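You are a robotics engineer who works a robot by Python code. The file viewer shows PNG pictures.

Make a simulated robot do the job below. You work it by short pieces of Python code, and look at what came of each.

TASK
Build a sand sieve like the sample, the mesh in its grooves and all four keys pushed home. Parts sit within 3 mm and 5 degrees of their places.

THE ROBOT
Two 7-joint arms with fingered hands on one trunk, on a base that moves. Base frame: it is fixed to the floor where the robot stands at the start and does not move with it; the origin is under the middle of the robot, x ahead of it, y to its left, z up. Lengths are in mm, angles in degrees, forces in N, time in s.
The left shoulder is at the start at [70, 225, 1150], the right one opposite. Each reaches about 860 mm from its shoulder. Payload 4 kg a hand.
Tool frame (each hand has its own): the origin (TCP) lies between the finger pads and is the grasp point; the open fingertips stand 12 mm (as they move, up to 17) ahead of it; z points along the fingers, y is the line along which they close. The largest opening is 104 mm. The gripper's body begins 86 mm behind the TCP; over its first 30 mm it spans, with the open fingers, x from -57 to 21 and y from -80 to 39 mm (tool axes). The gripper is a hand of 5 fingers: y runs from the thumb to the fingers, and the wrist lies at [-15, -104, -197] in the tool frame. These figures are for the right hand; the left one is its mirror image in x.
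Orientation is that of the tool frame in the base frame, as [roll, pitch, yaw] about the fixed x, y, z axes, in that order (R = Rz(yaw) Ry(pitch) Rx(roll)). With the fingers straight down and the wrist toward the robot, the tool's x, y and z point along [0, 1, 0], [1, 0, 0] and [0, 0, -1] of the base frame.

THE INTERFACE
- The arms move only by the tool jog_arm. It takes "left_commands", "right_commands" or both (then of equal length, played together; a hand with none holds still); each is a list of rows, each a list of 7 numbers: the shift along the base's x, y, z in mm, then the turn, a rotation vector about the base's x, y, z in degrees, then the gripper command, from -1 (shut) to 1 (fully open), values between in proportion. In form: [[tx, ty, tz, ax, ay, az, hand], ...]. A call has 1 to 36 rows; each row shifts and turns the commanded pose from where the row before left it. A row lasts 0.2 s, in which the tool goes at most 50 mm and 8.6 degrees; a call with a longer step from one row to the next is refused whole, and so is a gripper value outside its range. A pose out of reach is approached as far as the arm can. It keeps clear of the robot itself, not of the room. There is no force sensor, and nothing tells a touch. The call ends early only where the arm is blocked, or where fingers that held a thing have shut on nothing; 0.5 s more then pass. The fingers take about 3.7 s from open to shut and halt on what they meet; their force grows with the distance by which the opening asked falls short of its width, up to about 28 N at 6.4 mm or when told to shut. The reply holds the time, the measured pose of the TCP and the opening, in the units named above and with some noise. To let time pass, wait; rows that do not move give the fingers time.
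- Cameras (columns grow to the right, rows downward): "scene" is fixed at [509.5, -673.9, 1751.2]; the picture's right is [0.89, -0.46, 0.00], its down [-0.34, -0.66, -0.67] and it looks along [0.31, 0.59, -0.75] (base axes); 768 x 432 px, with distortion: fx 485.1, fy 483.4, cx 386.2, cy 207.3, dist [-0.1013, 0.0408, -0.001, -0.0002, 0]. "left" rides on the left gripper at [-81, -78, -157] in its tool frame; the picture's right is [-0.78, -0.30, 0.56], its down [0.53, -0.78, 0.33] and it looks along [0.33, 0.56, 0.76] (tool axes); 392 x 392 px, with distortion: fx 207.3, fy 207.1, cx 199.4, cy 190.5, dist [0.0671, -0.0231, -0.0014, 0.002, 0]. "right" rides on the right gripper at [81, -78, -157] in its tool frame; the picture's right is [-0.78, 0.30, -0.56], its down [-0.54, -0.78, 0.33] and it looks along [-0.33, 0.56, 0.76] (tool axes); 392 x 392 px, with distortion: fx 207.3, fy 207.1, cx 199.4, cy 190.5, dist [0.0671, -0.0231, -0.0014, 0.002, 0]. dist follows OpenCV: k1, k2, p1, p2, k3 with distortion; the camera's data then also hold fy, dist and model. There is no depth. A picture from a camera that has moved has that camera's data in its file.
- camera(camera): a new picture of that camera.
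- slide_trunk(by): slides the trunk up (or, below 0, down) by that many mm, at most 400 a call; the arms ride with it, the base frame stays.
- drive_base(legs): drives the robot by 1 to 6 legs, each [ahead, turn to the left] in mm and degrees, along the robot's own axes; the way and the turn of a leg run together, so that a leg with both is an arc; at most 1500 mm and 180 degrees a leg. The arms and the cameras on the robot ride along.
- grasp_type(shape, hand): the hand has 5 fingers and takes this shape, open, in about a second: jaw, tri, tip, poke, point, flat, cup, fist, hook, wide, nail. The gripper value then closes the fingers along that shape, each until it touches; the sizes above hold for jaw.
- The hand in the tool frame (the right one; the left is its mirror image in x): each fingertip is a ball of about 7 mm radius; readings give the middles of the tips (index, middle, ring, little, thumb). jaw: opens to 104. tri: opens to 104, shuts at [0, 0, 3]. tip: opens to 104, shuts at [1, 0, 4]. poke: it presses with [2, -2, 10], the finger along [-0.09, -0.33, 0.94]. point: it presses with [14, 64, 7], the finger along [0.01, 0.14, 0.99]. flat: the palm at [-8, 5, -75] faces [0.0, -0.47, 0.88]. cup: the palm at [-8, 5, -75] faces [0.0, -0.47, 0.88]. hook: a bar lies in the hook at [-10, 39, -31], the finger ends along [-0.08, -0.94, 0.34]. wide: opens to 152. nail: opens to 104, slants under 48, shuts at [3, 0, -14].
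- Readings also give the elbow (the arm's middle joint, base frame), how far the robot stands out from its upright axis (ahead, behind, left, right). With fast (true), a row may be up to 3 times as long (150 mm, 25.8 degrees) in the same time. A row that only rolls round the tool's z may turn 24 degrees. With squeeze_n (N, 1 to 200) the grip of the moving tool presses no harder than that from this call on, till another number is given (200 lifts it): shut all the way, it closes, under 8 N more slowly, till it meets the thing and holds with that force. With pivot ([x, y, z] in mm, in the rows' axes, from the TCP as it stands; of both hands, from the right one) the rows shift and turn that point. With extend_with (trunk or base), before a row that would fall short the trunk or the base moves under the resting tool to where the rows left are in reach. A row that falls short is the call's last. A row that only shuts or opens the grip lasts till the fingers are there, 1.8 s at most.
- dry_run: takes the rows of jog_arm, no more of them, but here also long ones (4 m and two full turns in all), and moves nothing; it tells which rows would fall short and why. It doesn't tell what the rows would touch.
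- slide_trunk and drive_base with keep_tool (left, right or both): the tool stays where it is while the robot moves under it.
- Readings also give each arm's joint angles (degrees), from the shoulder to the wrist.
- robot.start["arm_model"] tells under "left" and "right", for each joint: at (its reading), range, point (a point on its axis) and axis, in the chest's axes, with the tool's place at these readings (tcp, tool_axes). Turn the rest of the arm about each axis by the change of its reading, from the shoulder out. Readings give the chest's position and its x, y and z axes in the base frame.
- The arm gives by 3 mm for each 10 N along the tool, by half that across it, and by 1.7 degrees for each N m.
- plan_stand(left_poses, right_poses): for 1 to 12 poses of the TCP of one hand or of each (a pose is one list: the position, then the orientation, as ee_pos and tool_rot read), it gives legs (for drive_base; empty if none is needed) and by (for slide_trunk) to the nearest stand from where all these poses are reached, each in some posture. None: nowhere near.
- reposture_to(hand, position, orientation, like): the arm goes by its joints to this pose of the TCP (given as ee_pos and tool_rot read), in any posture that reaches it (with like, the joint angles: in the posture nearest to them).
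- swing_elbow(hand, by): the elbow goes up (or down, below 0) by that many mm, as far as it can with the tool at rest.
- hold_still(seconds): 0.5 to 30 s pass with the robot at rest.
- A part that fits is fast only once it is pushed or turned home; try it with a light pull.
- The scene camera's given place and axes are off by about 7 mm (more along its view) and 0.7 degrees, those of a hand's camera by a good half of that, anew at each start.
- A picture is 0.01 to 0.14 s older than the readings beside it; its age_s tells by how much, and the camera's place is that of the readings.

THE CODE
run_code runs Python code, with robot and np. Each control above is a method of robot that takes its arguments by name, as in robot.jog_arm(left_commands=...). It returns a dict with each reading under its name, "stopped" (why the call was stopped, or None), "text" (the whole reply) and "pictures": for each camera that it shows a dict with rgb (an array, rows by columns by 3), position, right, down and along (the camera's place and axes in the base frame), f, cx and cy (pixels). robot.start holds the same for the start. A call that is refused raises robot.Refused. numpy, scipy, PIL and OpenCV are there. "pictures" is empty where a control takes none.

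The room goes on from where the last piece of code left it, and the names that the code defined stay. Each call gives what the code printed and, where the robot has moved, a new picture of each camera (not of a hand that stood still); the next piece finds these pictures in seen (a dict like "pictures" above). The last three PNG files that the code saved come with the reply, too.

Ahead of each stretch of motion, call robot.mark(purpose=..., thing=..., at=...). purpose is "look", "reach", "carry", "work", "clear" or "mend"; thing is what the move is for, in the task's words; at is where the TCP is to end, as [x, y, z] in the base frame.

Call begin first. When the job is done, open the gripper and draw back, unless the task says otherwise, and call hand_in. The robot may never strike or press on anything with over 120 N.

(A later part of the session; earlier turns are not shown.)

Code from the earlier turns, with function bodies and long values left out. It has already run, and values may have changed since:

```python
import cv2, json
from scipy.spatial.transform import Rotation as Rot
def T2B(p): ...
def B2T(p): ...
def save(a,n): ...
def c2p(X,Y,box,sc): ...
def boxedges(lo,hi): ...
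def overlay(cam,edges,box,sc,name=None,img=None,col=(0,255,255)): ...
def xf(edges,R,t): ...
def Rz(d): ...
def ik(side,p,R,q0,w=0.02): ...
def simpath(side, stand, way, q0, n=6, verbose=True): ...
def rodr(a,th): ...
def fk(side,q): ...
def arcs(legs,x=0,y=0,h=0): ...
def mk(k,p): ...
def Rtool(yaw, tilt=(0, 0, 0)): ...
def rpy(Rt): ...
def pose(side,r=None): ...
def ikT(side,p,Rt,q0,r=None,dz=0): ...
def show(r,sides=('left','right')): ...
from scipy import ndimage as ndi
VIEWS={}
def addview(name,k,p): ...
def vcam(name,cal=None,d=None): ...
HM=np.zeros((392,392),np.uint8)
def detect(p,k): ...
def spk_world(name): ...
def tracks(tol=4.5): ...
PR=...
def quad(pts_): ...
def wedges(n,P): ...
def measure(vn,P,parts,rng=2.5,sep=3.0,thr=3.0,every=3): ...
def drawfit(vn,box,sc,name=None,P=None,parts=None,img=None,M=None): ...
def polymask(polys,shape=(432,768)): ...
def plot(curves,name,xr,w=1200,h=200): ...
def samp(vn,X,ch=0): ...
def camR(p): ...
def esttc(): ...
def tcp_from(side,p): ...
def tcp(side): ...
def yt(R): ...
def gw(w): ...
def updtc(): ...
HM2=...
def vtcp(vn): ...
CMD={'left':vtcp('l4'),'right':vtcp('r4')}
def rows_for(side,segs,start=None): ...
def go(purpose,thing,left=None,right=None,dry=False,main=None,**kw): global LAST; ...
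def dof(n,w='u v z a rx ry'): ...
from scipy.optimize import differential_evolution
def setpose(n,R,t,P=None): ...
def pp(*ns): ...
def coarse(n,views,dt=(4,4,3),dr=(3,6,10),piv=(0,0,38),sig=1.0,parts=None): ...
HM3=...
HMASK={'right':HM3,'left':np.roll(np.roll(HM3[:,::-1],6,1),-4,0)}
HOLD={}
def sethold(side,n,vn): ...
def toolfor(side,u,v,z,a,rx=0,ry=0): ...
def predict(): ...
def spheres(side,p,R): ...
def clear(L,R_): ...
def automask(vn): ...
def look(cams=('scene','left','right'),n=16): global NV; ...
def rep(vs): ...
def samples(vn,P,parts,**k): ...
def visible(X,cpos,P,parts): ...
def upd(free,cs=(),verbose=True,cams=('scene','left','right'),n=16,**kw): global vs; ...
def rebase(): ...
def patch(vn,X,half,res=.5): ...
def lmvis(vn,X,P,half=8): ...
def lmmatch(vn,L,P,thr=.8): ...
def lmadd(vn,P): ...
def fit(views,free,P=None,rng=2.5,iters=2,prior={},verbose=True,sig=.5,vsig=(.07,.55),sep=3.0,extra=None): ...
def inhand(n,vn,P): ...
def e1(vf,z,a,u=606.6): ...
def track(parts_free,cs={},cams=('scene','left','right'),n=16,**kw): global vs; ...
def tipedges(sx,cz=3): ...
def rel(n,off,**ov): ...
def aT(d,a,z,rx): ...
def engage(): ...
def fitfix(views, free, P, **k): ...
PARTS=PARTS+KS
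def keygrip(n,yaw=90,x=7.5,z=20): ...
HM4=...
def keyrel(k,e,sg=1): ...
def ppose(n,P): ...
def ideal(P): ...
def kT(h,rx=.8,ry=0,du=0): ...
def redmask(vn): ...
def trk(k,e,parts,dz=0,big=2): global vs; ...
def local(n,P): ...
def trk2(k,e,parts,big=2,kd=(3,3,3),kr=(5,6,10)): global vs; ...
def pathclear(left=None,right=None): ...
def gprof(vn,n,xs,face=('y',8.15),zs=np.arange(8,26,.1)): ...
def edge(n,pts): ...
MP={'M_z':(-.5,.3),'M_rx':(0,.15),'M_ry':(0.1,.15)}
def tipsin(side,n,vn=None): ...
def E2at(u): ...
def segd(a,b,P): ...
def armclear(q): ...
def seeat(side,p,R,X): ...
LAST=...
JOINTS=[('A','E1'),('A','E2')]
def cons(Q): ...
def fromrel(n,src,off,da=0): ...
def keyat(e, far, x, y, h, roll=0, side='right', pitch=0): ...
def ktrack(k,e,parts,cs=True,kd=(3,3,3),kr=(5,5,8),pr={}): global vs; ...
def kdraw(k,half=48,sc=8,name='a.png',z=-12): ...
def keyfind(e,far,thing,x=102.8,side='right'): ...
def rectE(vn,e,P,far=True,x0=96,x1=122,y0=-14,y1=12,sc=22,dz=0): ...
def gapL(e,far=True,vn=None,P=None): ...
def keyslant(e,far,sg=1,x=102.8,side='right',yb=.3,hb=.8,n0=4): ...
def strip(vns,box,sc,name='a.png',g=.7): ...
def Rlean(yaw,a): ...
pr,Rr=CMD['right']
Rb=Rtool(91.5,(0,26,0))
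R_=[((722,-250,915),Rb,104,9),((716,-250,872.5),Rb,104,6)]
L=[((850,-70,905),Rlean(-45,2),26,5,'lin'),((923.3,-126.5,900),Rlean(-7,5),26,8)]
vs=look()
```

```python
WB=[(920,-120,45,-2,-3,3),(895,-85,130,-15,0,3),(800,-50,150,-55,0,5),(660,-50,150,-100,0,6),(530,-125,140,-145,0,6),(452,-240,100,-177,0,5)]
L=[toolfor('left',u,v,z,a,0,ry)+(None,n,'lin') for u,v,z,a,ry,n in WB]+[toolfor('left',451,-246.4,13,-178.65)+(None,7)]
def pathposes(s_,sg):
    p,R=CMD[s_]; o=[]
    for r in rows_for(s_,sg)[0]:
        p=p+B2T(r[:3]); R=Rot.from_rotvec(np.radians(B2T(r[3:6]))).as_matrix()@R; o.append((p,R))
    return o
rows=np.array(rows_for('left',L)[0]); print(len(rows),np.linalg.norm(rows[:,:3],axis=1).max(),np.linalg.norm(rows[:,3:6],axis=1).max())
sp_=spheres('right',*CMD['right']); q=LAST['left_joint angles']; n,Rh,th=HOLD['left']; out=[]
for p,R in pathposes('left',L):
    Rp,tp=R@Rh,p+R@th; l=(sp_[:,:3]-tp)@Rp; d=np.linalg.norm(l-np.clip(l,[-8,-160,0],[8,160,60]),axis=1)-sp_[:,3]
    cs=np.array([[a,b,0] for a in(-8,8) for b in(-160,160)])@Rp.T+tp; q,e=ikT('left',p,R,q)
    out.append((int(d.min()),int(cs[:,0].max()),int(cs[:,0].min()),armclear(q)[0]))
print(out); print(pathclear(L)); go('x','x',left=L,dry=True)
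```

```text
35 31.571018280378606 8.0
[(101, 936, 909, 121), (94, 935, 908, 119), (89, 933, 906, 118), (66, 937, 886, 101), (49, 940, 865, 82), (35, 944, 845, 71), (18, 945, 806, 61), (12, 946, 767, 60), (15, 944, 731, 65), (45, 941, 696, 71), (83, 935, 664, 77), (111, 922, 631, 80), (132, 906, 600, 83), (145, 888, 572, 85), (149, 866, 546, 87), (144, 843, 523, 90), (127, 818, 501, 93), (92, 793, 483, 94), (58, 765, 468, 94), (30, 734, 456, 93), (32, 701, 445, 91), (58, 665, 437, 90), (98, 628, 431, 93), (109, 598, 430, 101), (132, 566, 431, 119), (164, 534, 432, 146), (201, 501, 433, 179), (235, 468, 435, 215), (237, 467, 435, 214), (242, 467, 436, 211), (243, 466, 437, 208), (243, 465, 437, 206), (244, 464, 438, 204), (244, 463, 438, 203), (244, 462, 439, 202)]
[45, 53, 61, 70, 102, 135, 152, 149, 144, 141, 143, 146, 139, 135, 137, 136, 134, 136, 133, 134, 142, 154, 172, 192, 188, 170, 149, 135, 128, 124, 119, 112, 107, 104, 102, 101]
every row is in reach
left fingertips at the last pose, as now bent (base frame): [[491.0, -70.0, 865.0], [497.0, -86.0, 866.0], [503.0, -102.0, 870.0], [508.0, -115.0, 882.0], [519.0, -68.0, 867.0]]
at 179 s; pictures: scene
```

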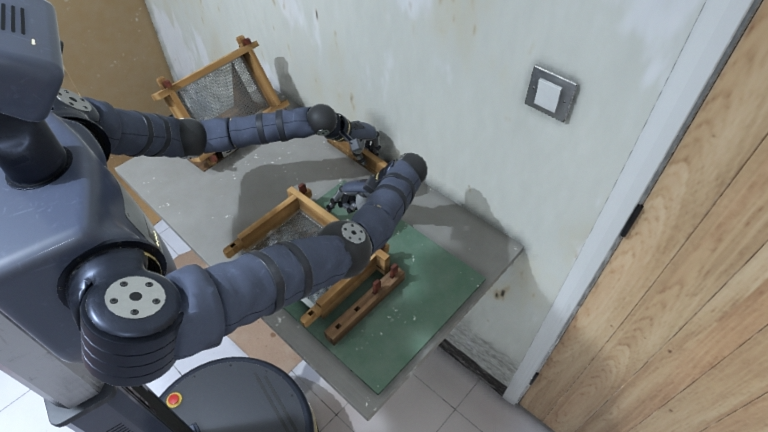

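```python
WB=[(920,-115,50,-2,-3,3),(895,-62,138,-15,0,3),(800,-38,158,-55,0,5),(660,-45,152,-100,0,6),(528,-122,140,-145,0,6),(449,-240,100,-177,0,5)]
L=[toolfor('left',u,v,z,a,0,ry)+(None,n,'lin') for u,v,z,a,ry,n in WB]+[toolfor('left',451,-246.4,13,-178.65)+(None,7)]
pr,Rr=CMD['right']
r=go('carry','second side board',left=L,right=[(pr+[-6.5,0,0],None,None,4)],main='left')
ALL=['A','E1','E2','M','B']
Ms=track(sum([dof(n) for n in ALL],[]),{'B':((3,3,3),(2,4,2))},extra=cons,prior=MP); engage(); print(tipsin('right','A')[[0,4]])
save(np.hstack([drawfit(v,(0,0,392,392),2) for v in vs[1:]]),'a.png'); drawfit(vs[0],(180,170,420,370),6,'b.png');
```

```text
t 186.2 stopped None | []
left [ 447.5 -241.8  869.9] err [-0.8  1.5  0.1] (176.32, [0.3, 0.48, -0.0]) w 9.2 q [45, 17, -80, 108, 86, -95, -83] elb [ 575.   44. 1036.]
right [ 712.1 -249.   871.9] err [0.7 0.7 0.3] (91.19, [0.22, 26.27, 0.18]) w 97.5 q [66, -1, -82, 35, 114, -84, -66] elb [ 535. -461. 1126.]
['s66', 'l66', 'r66']
coarse B [-0.8  1.2 -0.7  0.5 -1.   0.9] 2029 1402
A: u 694.32(0.83) v -242.38(0.38) z 2.59(0.36) a 1.43(0.10) rx -0.04(0.15) ry 0.34(0.79)
E1: u 604.93(0.36) v -371.76(0.66) z 2.82(0.42) a 1.22(0.17) rx 1.04(0.70) ry 0.07(0.20)
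E2: u 598.63(0.37) v -115.98(0.61) z 2.53(0.34) a -179.31(0.23) rx -0.70(0.65) ry -0.05(0.18)
M: u 602.08(0.25) v -244.34(0.24) z -0.43(0.23) a 1.30(0.10) rx -0.01(0.11) ry 0.13(0.12)
B: u 450.48(0.31) v -245.05(0.51) z 13.06(0.48) a -177.67(0.11) rx 0.08(0.19) ry -1.44(0.30)
s66 n307 e0.10 lm0 | l66 n588 e0.18 lm0 | r66 n441 e0.21 lm8
l66 [447.46, -241.91, 870.38] vs cmd [-0.87, 1.34, 0.48] [-0.02, 0.24, 0.29]
r66 [711.94, -250.0, 871.91] vs cmd [0.51, -0.24, 0.36] [0.05, 0.03, 0.14]
A depth [5.5 6. ] z [17.2 17.3] along 0.1
B depth [-51.7 -56.1] z [14.8 14.6] along 3.8
E1 depth [5.5 5.3] z [17.4 17.1] along 0.1
E2 depth [3.6 5.4] z [17.7 17.2] along -0.6
A E1 shoulder gap -0.1 lat 0.2 z -0.1
A E2 shoulder gap -0.1 lat 0.1 z -0.1
B E1 shoulder gap 57.3 lat 4.0 z -2.8
B E2 shoulder gap 61.4 lat -2.1 z -3.4
[[ 17.   50.6  41.7]
 [ 16.6 -67.3  39. ]]
at 189 s; pictures: scene, right, left, a.png, b.png
```

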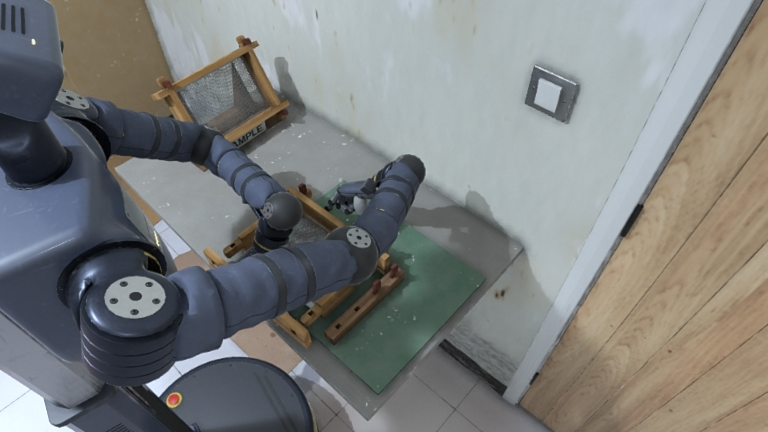

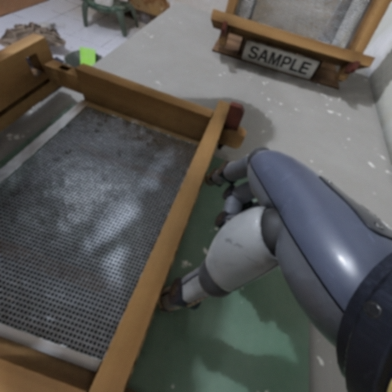

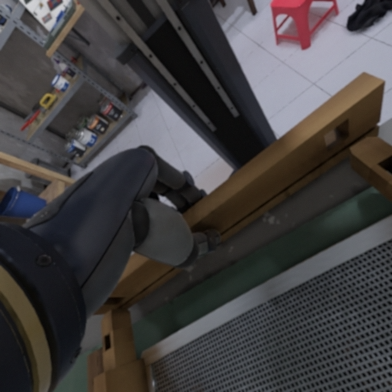

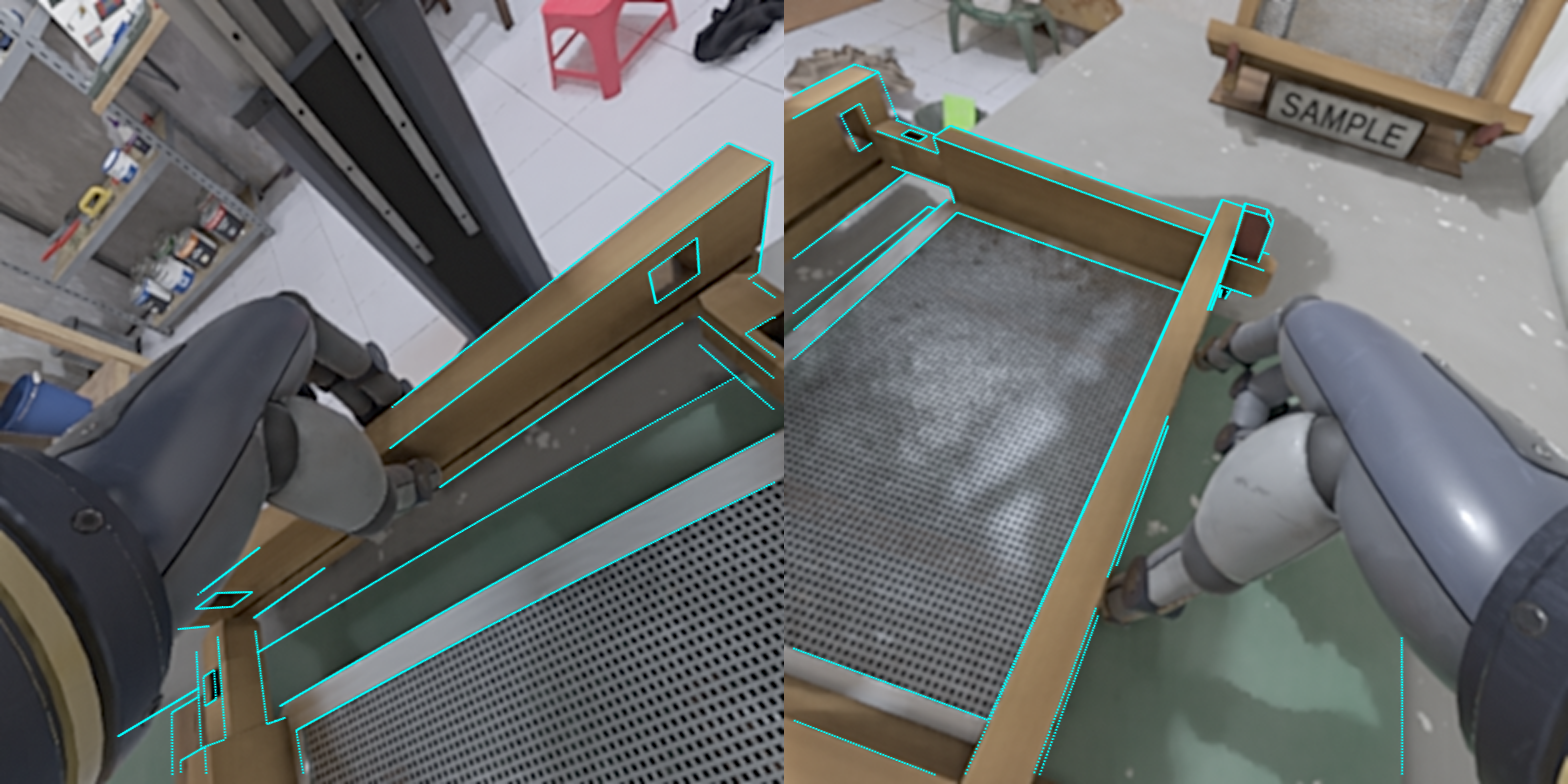

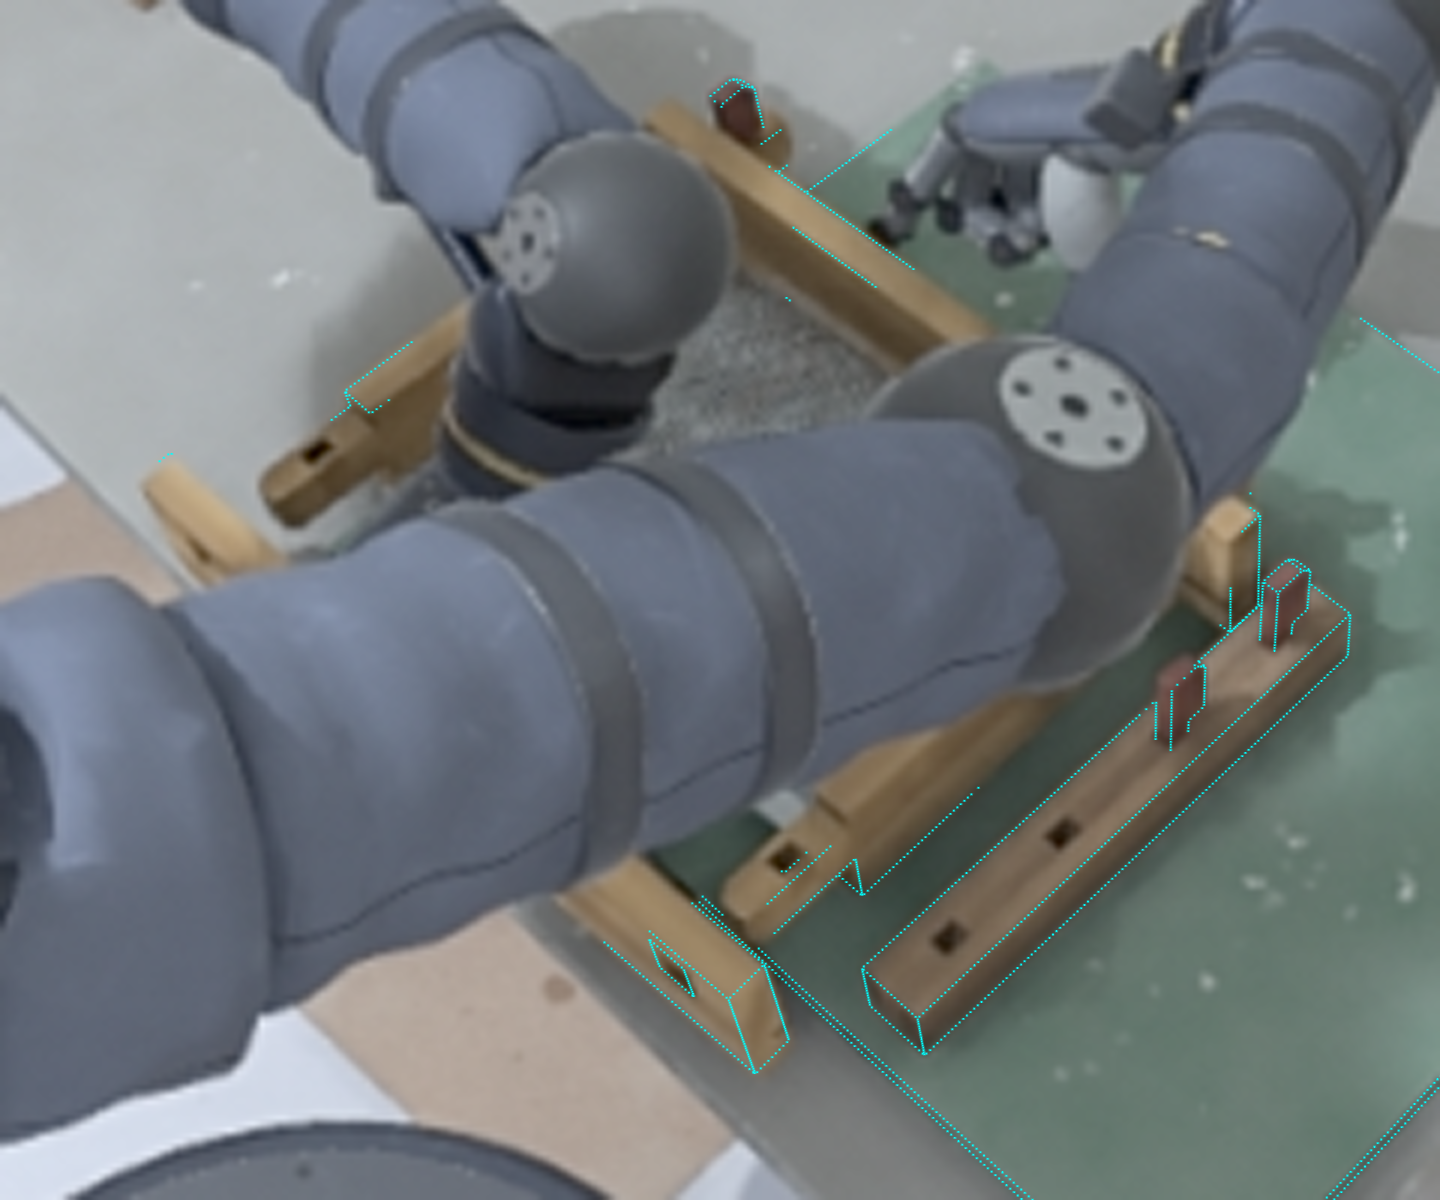

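```python
def nearpts(x=84.8):
    o=[]
    for e in('E1','E2'):
        R,t=ppose(e,PR); o.append(t+R@[-x*np.sign(R[0,0]),0,39.0])
    return np.array(o)
def Bat(gap,dz=0,da=0,dv=0):
    # gap: B's inner face to the shoulders
    P_=nearpts(min(84.8+gap+8.07,131)); m=P_.mean(0); d=P_[1]-P_[0]; a=np.degrees(np.arctan2(-d[0],d[1])); m=m-Rz(a)[:,0]*max(0,84.8+gap+8.07-131)
    return toolfor('left',m[0],m[1]+dv,m[2]-39.15-PR['ZT']+dz,a-180+da,np.degrees(d[2]/256),0)
def brep():
    Rn,tn=ppose('B',PR)
    for x in(131,84.8): l=(nearpts(x)-tn)@Rn; print('x',x,'gap',(-l[:,0]-8.07).round(1),'v off',(-(l[:,1]-np.sign(l[:,1])*128)).round(1),'z',(l[:,2]-39.15).round(1))
brep()
pr,Rr=CMD['right']
r=go('work','second side board',left=[Bat(50)+(None,3),Bat(44.5)+(None,2)],right=[(pr+[-1,0,0],None,None,2)],main='left')
Ms=track(sum([dof(n) for n in ALL],[]),{'B':((2.5,2.5,2.5),(1,3,1.5))},extra=cons,prior=MP); brep(); print(tipsin('right','A')[[0,4]])
def bdraw():
    save(np.hstack([drawfit(vs[1],(292,85,392,185),6),drawfit(vs[1],(70,270,170,370),6),drawfit(vs[2],(10,30,110,130),6)]),'a.png')
bdraw()
```

```text
x 131 gap [11.1 15.2] v off [-3.1 -0.8] z [-1.7 -2.4]
x 84.8 gap [57.3 61.3] v off [-3.9 -2.1] z [-2.9 -3.5]
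t 190.7 stopped None | []
left [ 464.7 -243.8  868. ] err [ 2.3 -0.8 -0.9] (175.22, [0.2, 1.8, -0.0]) w 9.4 q [46, 17, -79, 105, 88, -96, -87] elb [ 575.   40. 1042.]
right [ 709.2 -249.2  872. ] err [-1.7  0.8  0.1] (91.37, [0.13, 26.36, 0.18]) w 96.7 q [66, -1, -82, 36, 114, -83, -66] elb [ 537. -467. 1128.]
['s67', 'l67', 'r67']
coarse B [ 2.5  0.4 -2.5  0.7  0.4  0.9] 1802 1306
A: u 693.56(0.38) v -242.42(0.52) z 2.65(0.36) a 1.31(0.11) rx 0.12(0.16) ry -0.01(0.26)
E1: u 606.65(0.49) v -371.45(0.60) z 2.36(0.45) a 0.92(0.26) rx 0.73(0.60) ry -0.06(0.21)
E2: u 600.03(0.54) v -116.37(0.67) z 3.28(0.34) a -178.91(0.24) rx -0.21(0.61) ry 0.18(0.18)
M: u 601.22(0.52) v -243.85(0.34) z -0.47(0.24) a 1.37(0.21) rx 0.10(0.12) ry 0.10(0.13)
B: u 466.45(0.39) v -245.03(0.54) z 8.81(0.61) a -177.41(0.14) rx 0.17(0.26) ry -0.03(0.36)
s67 n284 e0.15 lm0 | l67 n315 e0.20 lm0 | r67 n422 e0.28 lm2
l67 [465.85, -243.94, 869.03] vs cmd [3.42, -0.9, 0.08] [0.04, -0.12, -0.17]
r67 [710.34, -249.62, 871.91] vs cmd [-0.6, 0.38, 0.0] [-0.02, 0.03, 0.11]
x 131 gap [-4.7  0.4] v off [-1.2 -1.8] z [2.7 3.4]
x 84.8 gap [41.5 46.6] v off [-2.5 -3. ] z [2.7 3.2]
[[ 16.2  51.2  41.4]
 [ 16.  -66.4  39.3]]
at 194 s; pictures: scene, right, left, a.png
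```

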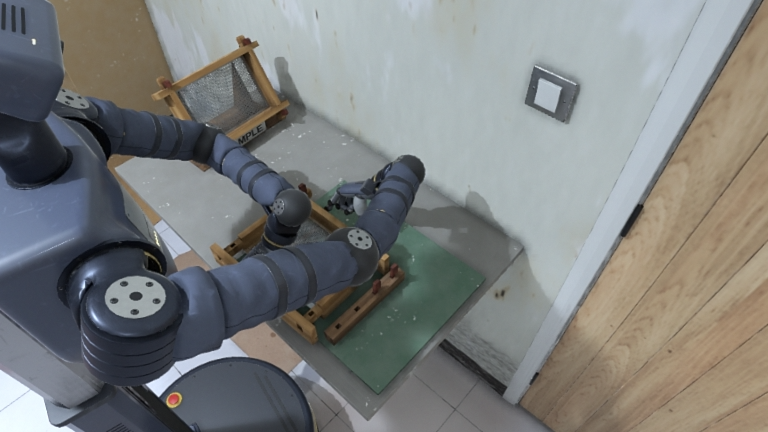

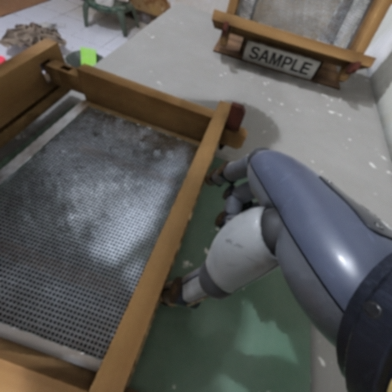

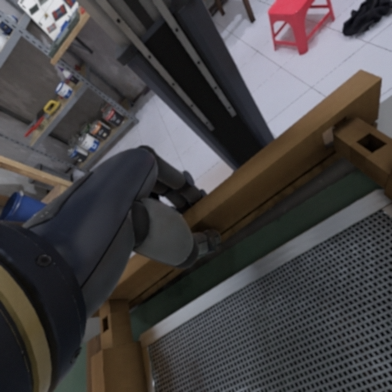

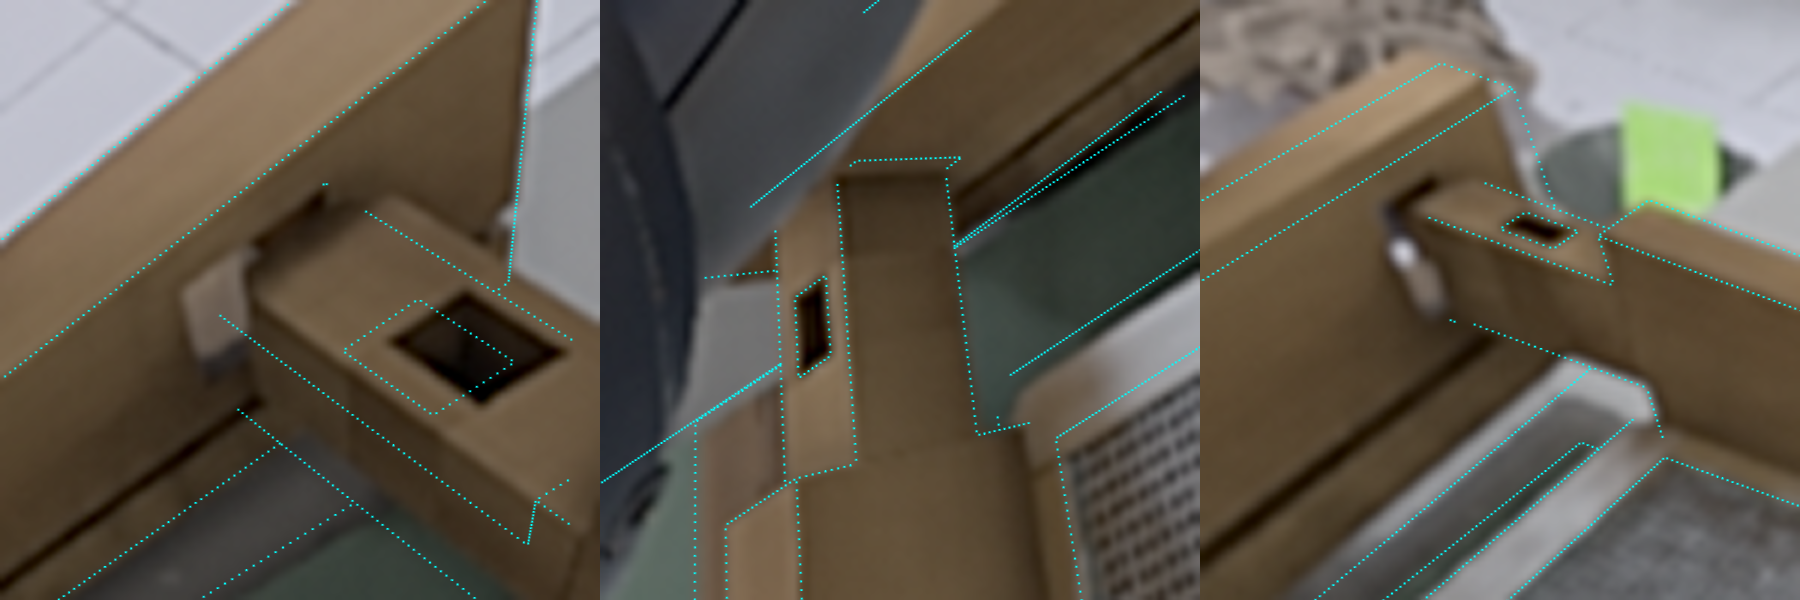

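```python
S66=dict(A=(694.32,-242.38,2.59,1.43,-.04,.34),E1=(604.93,-371.76,2.82,1.22,1.04,.07),E2=(598.63,-115.98,2.53,-179.31,-.7,-.05),M=(602.08,-244.34,-.43,1.3,-.01,.13),B=(450.48,-245.05,13.06,-177.67,.08,-1.44))
def restore(S_):
    for n,x in S_.items(): PR.update(zip(dof(n),x))
def state(ns=None): return {n:tuple(PR[k] for k in dof(n)) for n in (ns or ALL)}
def vcoarse(vn,parts,dt=3,sig=1.0):
    V=VIEWS[vn]; V['d']=np.zeros(6); o,uv,nr=samples(vn,PR,PARTS); k=np.isin(o[:,0],[PARTS.index(n) for n in parts])&(o[:,9]%3==0); X=T2B(o[k,3:6]); nr=nr[k]
    f=np.sqrt(V['p']['f32'])*16; Gx=ndi.gaussian_filter(f,(sig,sig,0),order=(0,1,0)).astype(np.float32); Gy=ndi.gaussian_filter(f,(sig,sig,0),order=(1,0,0)).astype(np.float32)
    def sc(x):
        uv=vcam(vn,None,np.r_[0,0,0,x]).proj(X).astype(np.float32)
        g=cv2.remap(Gx,uv[None,:,0],uv[None,:,1],1)[0]*nr[:,:1]+cv2.remap(Gy,uv[None,:,0],uv[None,:,1],1)[0]*nr[:,1:]
        return -np.sqrt(np.linalg.norm(g,axis=1)+1).sum()
    s=differential_evolution(sc,[(-dt,dt)]*3,popsize=20,maxiter=40,seed=1,polish=False); V['d']=np.r_[0,0,0,s.x]; print('vcoarse',vn,s.x,round(-s.fun),round(-sc(np.zeros(3))))
print(PARTS,VIEWS['l66']['d'],VIEWS['l67']['d'])
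restore(S66); sethold('left','B','l66'); VIEWS['l67']['d']=np.zeros(6); CMD['left']=vtcp('l67'); print(CMD['left'][0]); predict()
vcoarse('l67',['E1','E2','M','mat']); CMD['left']=vtcp('l67'); print(CMD['left'][0]); predict(); bdraw()
strip(['l66','l67'],(200,60,392,260),4,'b.png'); strip(['r66','r67'],(0,20,260,200),3,'c.png')
```

```text
['A', 'B', 'E1', 'E2', 'M', 'mat', 'R', 'K1', 'K2', 'K3', 'K4'] [ 0.  -0.   0.  -0.5 -0.4  0.2] [-0.  -0.   0.  -0.5 -0.1 -0. ]
[ 466.  -243.5  868.7]
vcoarse l67 [-3.  -0.6  1.8] 2217 1036
[ 463.5 -246.   869.2]
at 194 s; pictures: a.png, b.png, c.png
```

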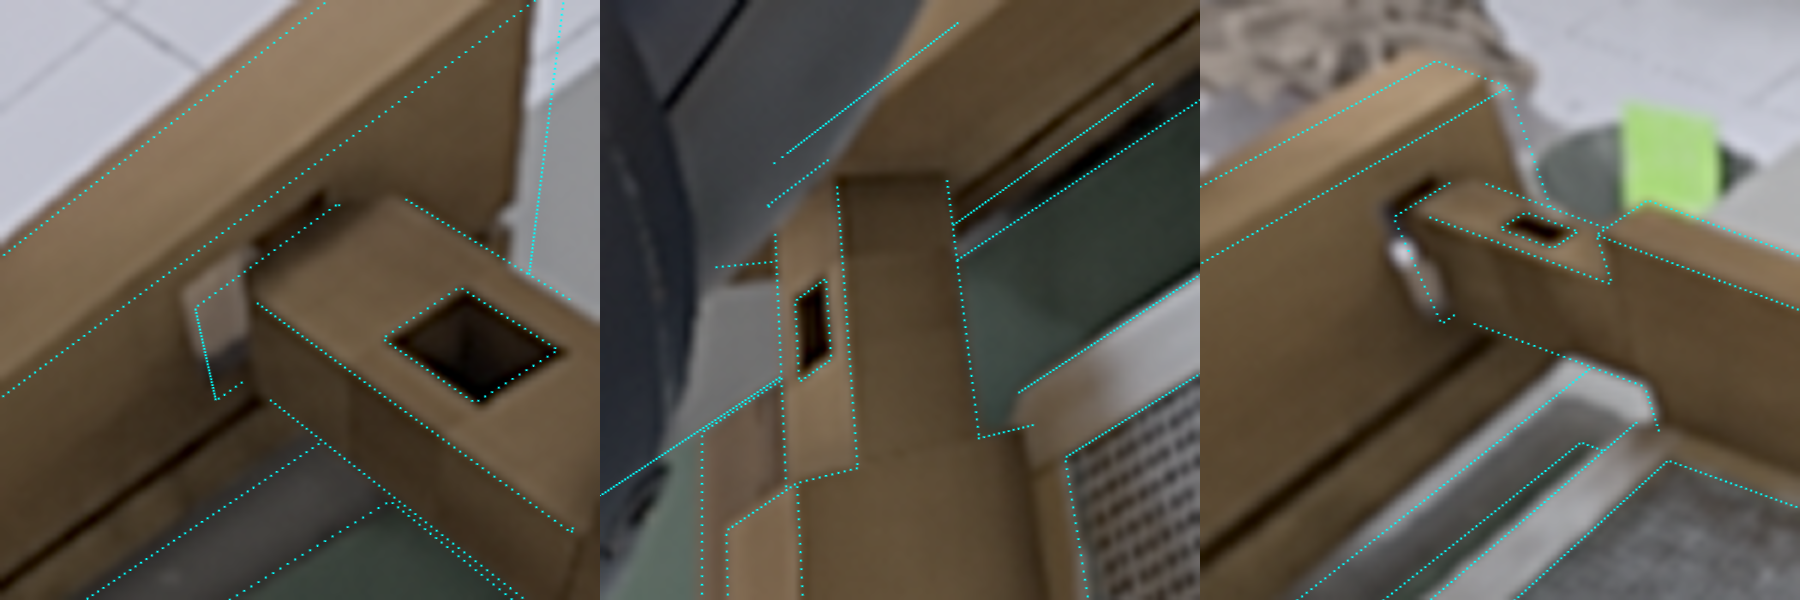

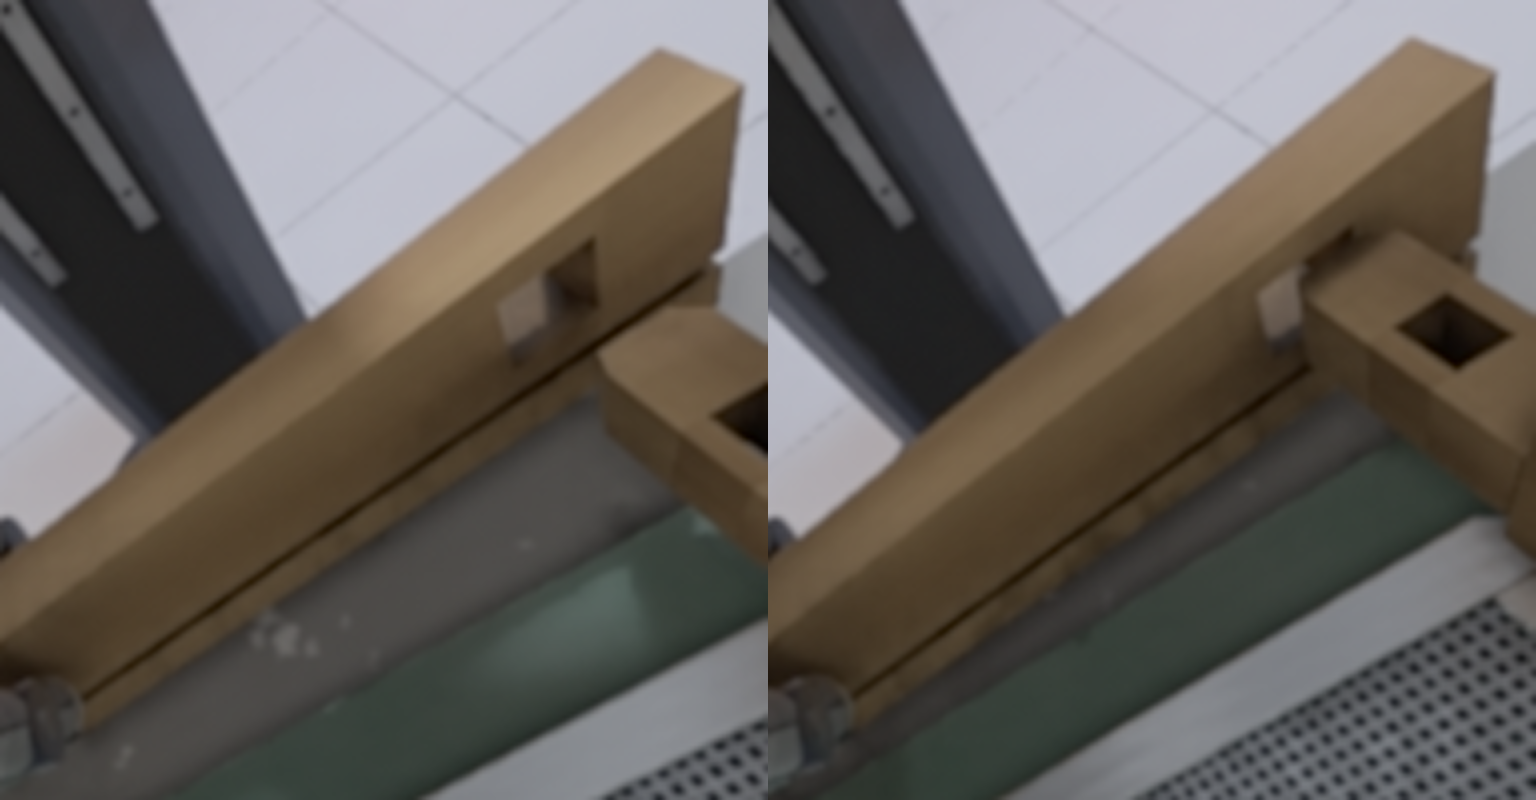

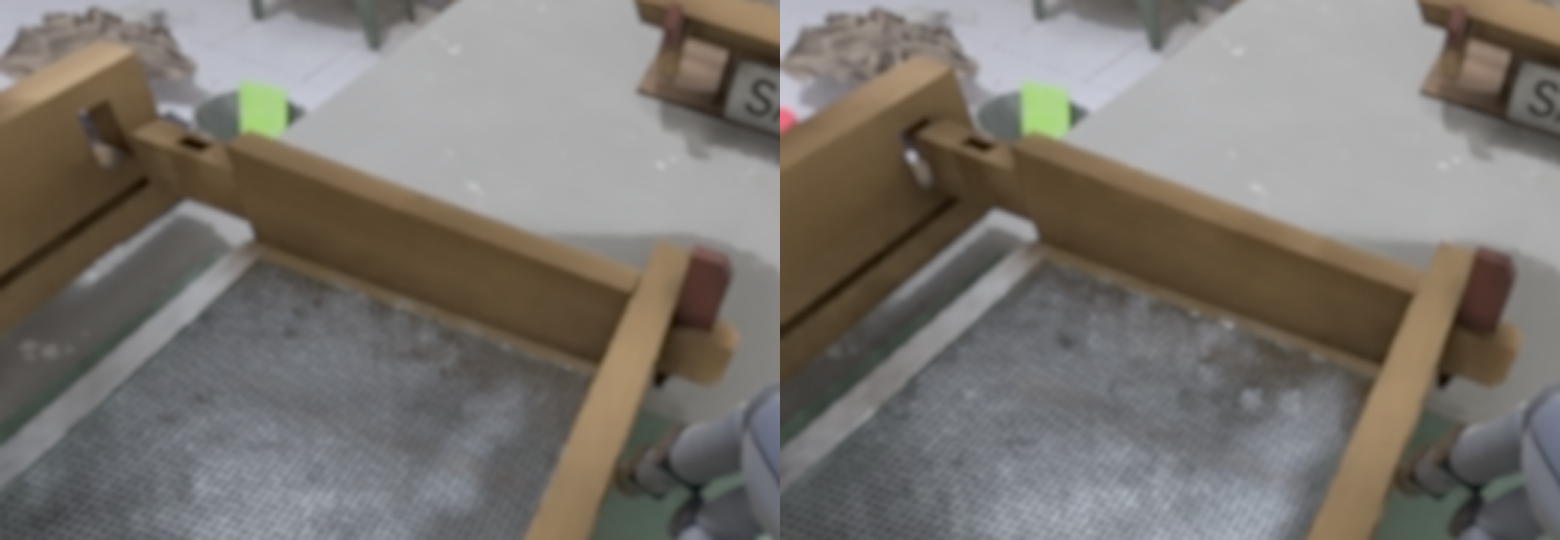

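```python
PR['B_a']+=1.1
fit({v:PARTS for v in vs},sum([dof(n) for n in ALL],[]),iters=4,extra=cons,prior=MP,vsig=(.1,1.5)); rep(vs); rebase(); brep(); engage(); bdraw()
print([np.round(B2T(robot.camera(camera='left')['pictures']['left']['position']),1).tolist() for i in range(6)], B2T(vcam('l67').t), B2T(VIEWS['l67']['p']['position']))
```

```text
A: u 693.90(0.36) v -242.06(0.52) z 2.43(0.36) a 1.34(0.11) rx -0.03(0.16) ry 0.06(0.26)
E1: u 603.92(0.43) v -371.95(0.61) z 2.48(0.42) a 1.62(0.17) rx 1.02(0.60) ry -0.04(0.19)
E2: u 598.37(0.31) v -115.69(0.59) z 2.33(0.33) a -179.29(0.17) rx -0.74(0.51) ry -0.08(0.16)
M: u 601.43(0.31) v -243.90(0.38) z -0.68(0.24) a 1.28(0.10) rx -0.01(0.11) ry 0.07(0.12)
B: u 464.98(0.33) v -248.89(0.43) z 11.91(0.47) a -177.39(0.10) rx 0.25(0.18) ry 0.40(0.30)
s67 n287 e0.10 lm0 | l67 n672 e0.19 lm0 | r67 n501 e0.20 lm8
l67 [462.93, -245.96, 869.24] vs cmd [-0.58, 0.0, 0.06] [-0.02, 0.06, 0.11]
r67 [710.77, -249.75, 871.48] vs cmd [0.43, -0.13, -0.43] [0.06, 0.08, 0.01]
x 131 gap [-6.2  0. ] v off [0.5 4. ] z [-0.1 -1.4]
x 84.8 gap [40.  46.2] v off [-0.3  2.5] z [ 0.3 -1. ]
A depth [5.4 5.7] z [17.2 17.3] along 0.2
B depth [-35.6 -41.2] z [18.  16.8] along -1.0
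E1 depth [4.3 5.3] z [17.5 17.1] along 0.4
E2 depth [3.8 5.5] z [17.6 17.2] along -0.3
A E1 shoulder gap 0.2 lat 0.1 z -0.0
A E2 shoulder gap -0.2 lat 0.1 z -0.0
B E1 shoulder gap 40.0 lat 0.3 z 0.4
B E2 shoulder gap 46.2 lat 2.5 z -1.0
[[555.3, -169.7, 1023.2], [555.3, -169.7, 1023.2], [555.3, -169.7, 1023.2], [555.3, -169.7, 1023.2], [555.3, -169.7, 1023.2], [555.3, -169.7, 1023.2]] [ 557.9 -174.6 1025.9] [ 555.4 -169.8 1023.2]
at 196 s; pictures: a.png
```

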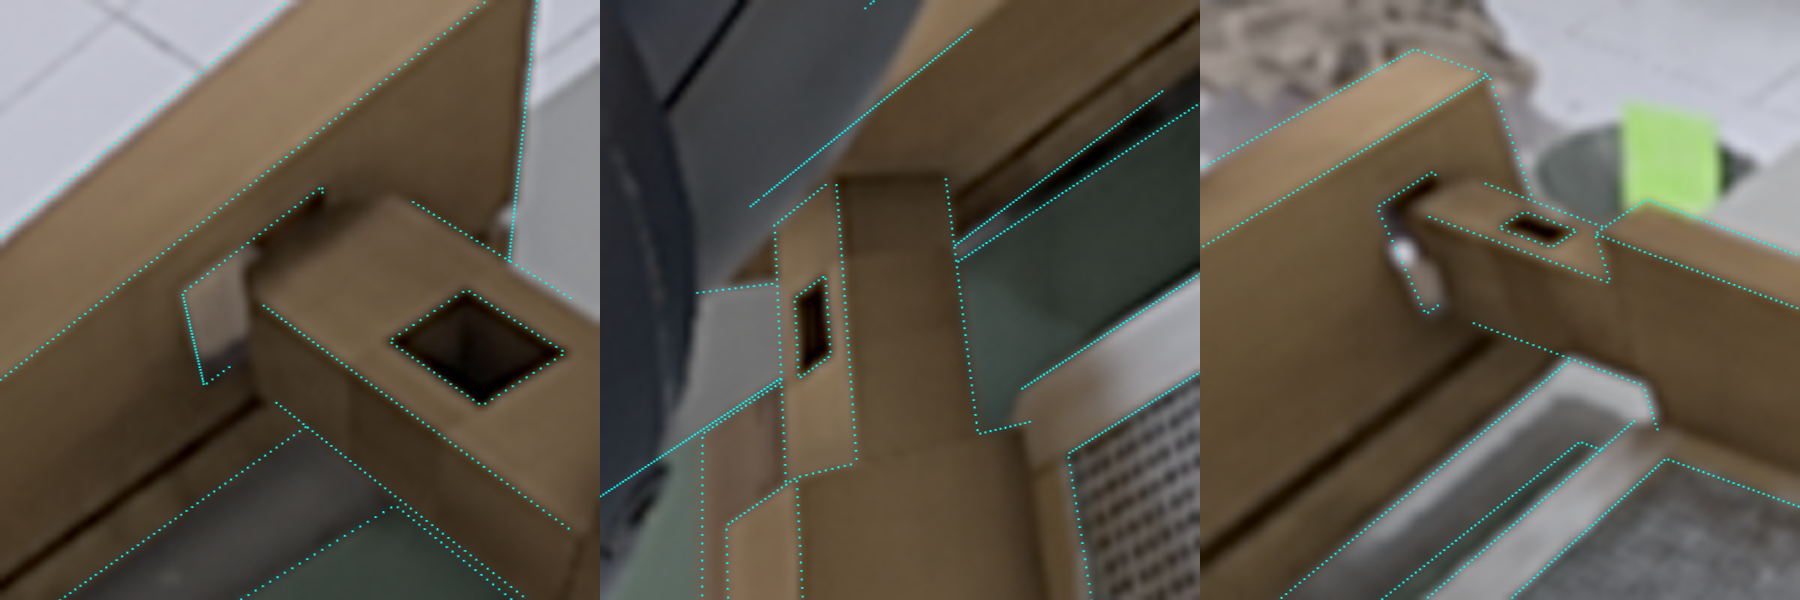

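```python
print(VIEWS['r66']['d'],VIEWS['r67']['d'],VIEWS['l67']['d'])
def btrack(bc=((1,1,1),(.7,1.5,1.5)),mp=True):
    global vs
    vs=look(); vcoarse(vs[1],['E1','E2','M','mat'],dt=4.5); p0=CMD['left']; CMD['left']=vtcp(vs[1]); predict(); CMD['left']=p0
    coarse('B',vs,dt=bc[0],dr=bc[1])
    fit({v:PARTS for v in vs},sum([dof(n) for n in ALL],[]),iters=4,extra=cons,prior=MP if mp else {},vsig=(.1,1.5)); rep(vs); print(VIEWS[vs[1]]['d']); rebase(); brep(); engage(); print(tipsin('right','A')[[0,4]].tolist()); bdraw()
pl,Rl=CMD['left']
r=go('work','second side board',left=[(pl+[-.8,3.0,-.6],None,None,3),(pl+[2.5,3.3,-.6],Rz(-.6)@Rl,None,3)])
btrack()
```

```text
[ 0.  -0.  -0.1 -0.1 -0.2  0.4] [0.  0.  0.1 1.3 2.  0.6] [-0.  -0.1 -0.1 -3.  -1.1  2.2]
t 197.5 stopped None | []
left [ 467.5 -240.9  868. ] err [ 2.1  1.8 -0.7] (174.79, [0.18, 1.8, -0.0]) w 9.4 q [46, 18, -79, 105, 88, -96, -88] elb [ 579.   45. 1039.]
['s68', 'l68', 'r68']
vcoarse l68 [-2.5 -0.8 -0.9] 2106 1564
coarse B [-0.4 -0.4 -0.6  0.1  0.1 -1.5] 1998 1431
A: u 693.27(0.38) v -242.51(0.54) z 2.42(0.36) a 0.84(0.15) rx 0.04(0.16) ry 0.00(0.27)
E1: u 602.02(0.37) v -371.17(0.60) z 2.48(0.42) a 0.80(0.18) rx 1.02(0.57) ry 0.04(0.19)
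E2: u 599.09(0.29) v -116.04(0.57) z 2.58(0.33) a -179.26(0.17) rx -0.49(0.47) ry -0.01(0.15)
M: u 600.87(0.26) v -243.58(0.39) z -0.59(0.24) a 0.69(0.11) rx 0.04(0.12) ry 0.12(0.12)
B: u 468.01(0.29) v -245.53(0.45) z 10.97(0.47) a -179.32(0.11) rx -0.12(0.19) ry -0.11(0.29)
s68 n286 e0.11 lm0 | l68 n677 e0.20 lm0 | r68 n582 e0.21 lm1
l68 [465.94, -242.41, 868.54] vs cmd [0.51, 0.25, -0.09] [-0.03, -0.01, 0.08]
r68 [710.56, -250.0, 871.63] vs cmd [-0.21, -0.25, 0.15] [-0.0, -0.03, 0.03]
[-0.  -0.1 -0.  -1.7 -1.   0.9]
x 131 gap [-6.5 -6.4] v off [-0.3  0. ] z [0.2 0.8]
x 84.8 gap [39.7 39.8] v off [-0.2  0.1] z [0.1 0.7]
A depth [5.4 6. ] z [17.3 17.3] along 0.0
B depth [-34.9 -34.9] z [17.8 18.4] along -0.3
E1 depth [5.1 5.4] z [17.4 17.2] along 0.4
E2 depth [5.5 5.4] z [17.6 17.2] along -0.3
A E1 shoulder gap 0.3 lat 0.0 z -0.0
A E2 shoulder gap -0.5 lat 0.1 z -0.0
B E1 shoulder gap 39.8 lat 0.2 z 0.1
B E2 shoulder gap 39.8 lat 0.1 z 0.7
[[16.2, 51.0, 41.5], [16.4, -63.5, 39.4]]
at 200 s; pictures: scene, left, a.png
```

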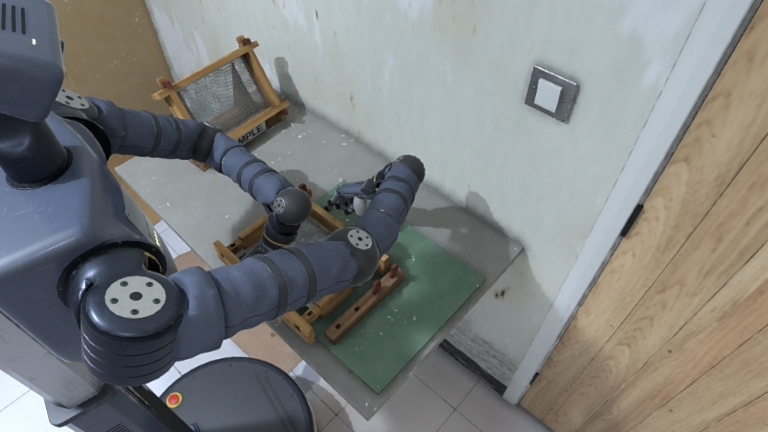

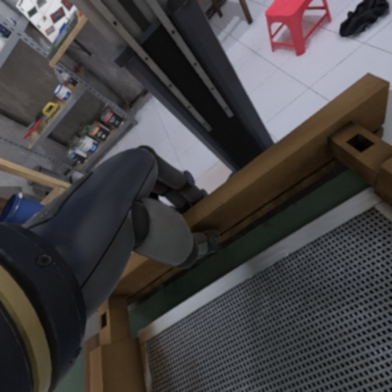

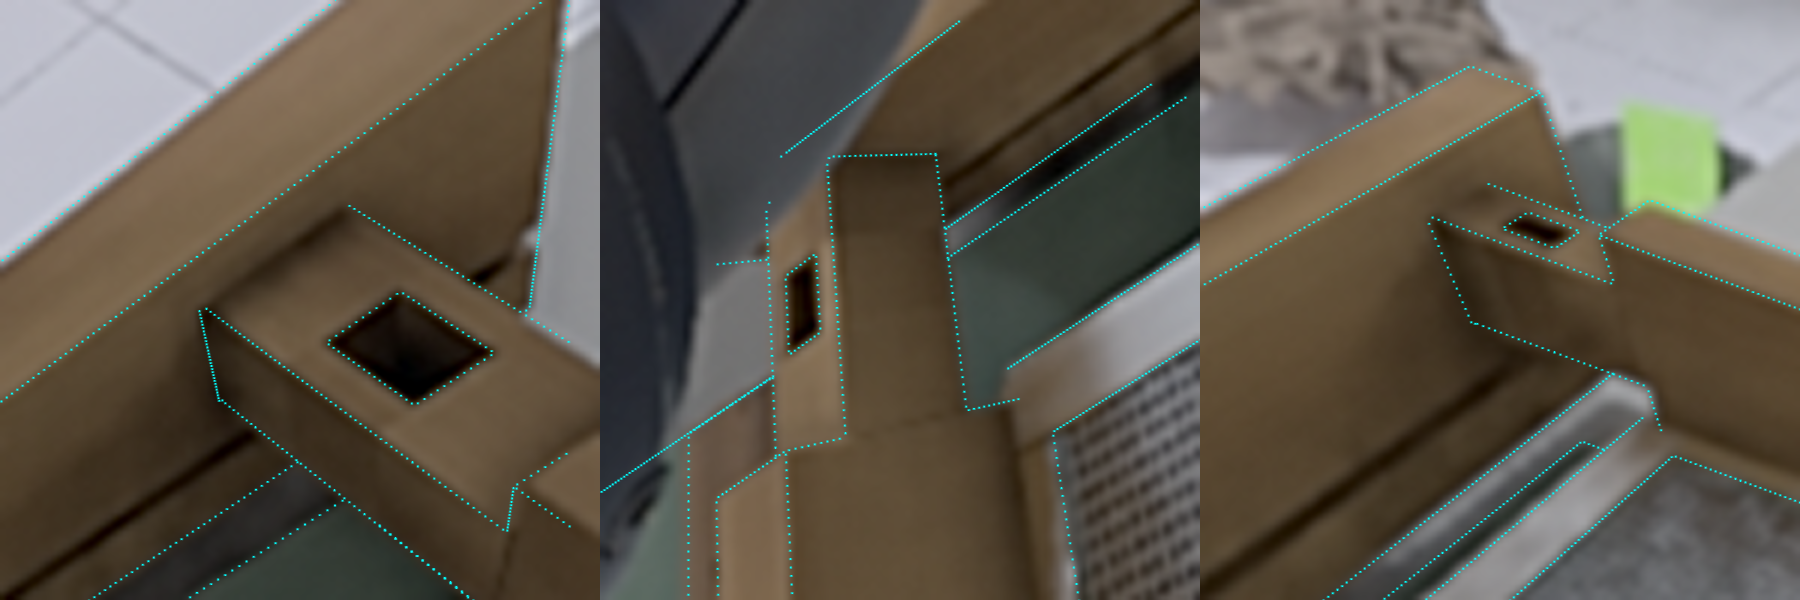

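```python
JOINTS+= [('B','E1'),('B','E2')]
r=go('work','second side board',left=[Bat(8.5,dz=.2)+(None,9)])
btrack(((3,1,1),(.7,2,1.5)))
```

```text
t 202.8 stopped None | []
left [ 497.5 -240.8  868.9] err [ 0.3  1.3 -0.3] (174.81, [0.22, 1.85, -0.0]) w 9.2 q [48, 18, -77, 101, 90, -98, -92] elb [ 581.   43. 1048.]
['s69', 'l69', 'r69']
vcoarse l69 [-2.7  0.3  0.7] 1600 1099
coarse B [ 0.8 -1.   1.   0.7  0.9 -0.4] 1603 1506
A: u 693.36(0.91) v -241.79(0.52) z 2.37(0.36) a 1.28(0.15) rx 0.03(0.16) ry 0.12(0.82)
E1: u 601.24(0.62) v -371.17(0.57) z 2.45(0.38) a 1.03(0.15) rx 0.61(0.51) ry 0.05(0.20)
E2: u 598.49(0.37) v -115.75(0.56) z 2.70(0.32) a -178.90(0.17) rx -0.30(0.46) ry 0.11(0.15)
M: u 600.05(0.34) v -242.93(0.36) z -0.60(0.23) a 0.66(0.11) rx 0.02(0.11) ry 0.13(0.12)
B: u 497.90(0.39) v -245.42(0.35) z 11.67(0.32) a -179.24(0.09) rx 0.09(0.11) ry 0.17(0.38)
s69 n265 e0.10 lm0 | l69 n488 e0.22 lm0 | r69 n455 e0.19 lm2
l69 [495.33, -242.75, 869.26] vs cmd [-1.88, -0.64, 0.01] [-0.06, -0.07, 0.08]
r69 [710.37, -249.25, 872.18] vs cmd [-0.19, 0.75, 0.55] [-0.11, -0.07, -0.04]
[-0.  -0.  -0.1 -2.6 -0.4  1.5]
x 131 gap [-37.5 -36.8] v off [-0.1 -0.2] z [-0.1 -0.1]
x 84.8 gap [8.7 9.4] v off [0.1 0.1] z [-0. -0.]
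A depth [3.4 6. ] z [17.3 17.3] along -0.0
B depth [-3.9 -4.3] z [17.7 17.4] along -1.3
E1 depth [4.2 5.3] z [17.5 17.2] along 0.3
E2 depth [6.5 5.2] z [17.3 17.2] along -0.1
A E1 shoulder gap 2.2 lat 0.1 z -0.0
A E2 shoulder gap -0.8 lat 0.1 z -0.0
B E1 shoulder gap 8.7 lat -0.1 z 0.0
B E2 shoulder gap 9.4 lat 0.1 z 0.0
[[16.3, 50.9, 42.0], [14.3, -62.9, 40.1]]
at 206 s; pictures: scene, left, a.png
```

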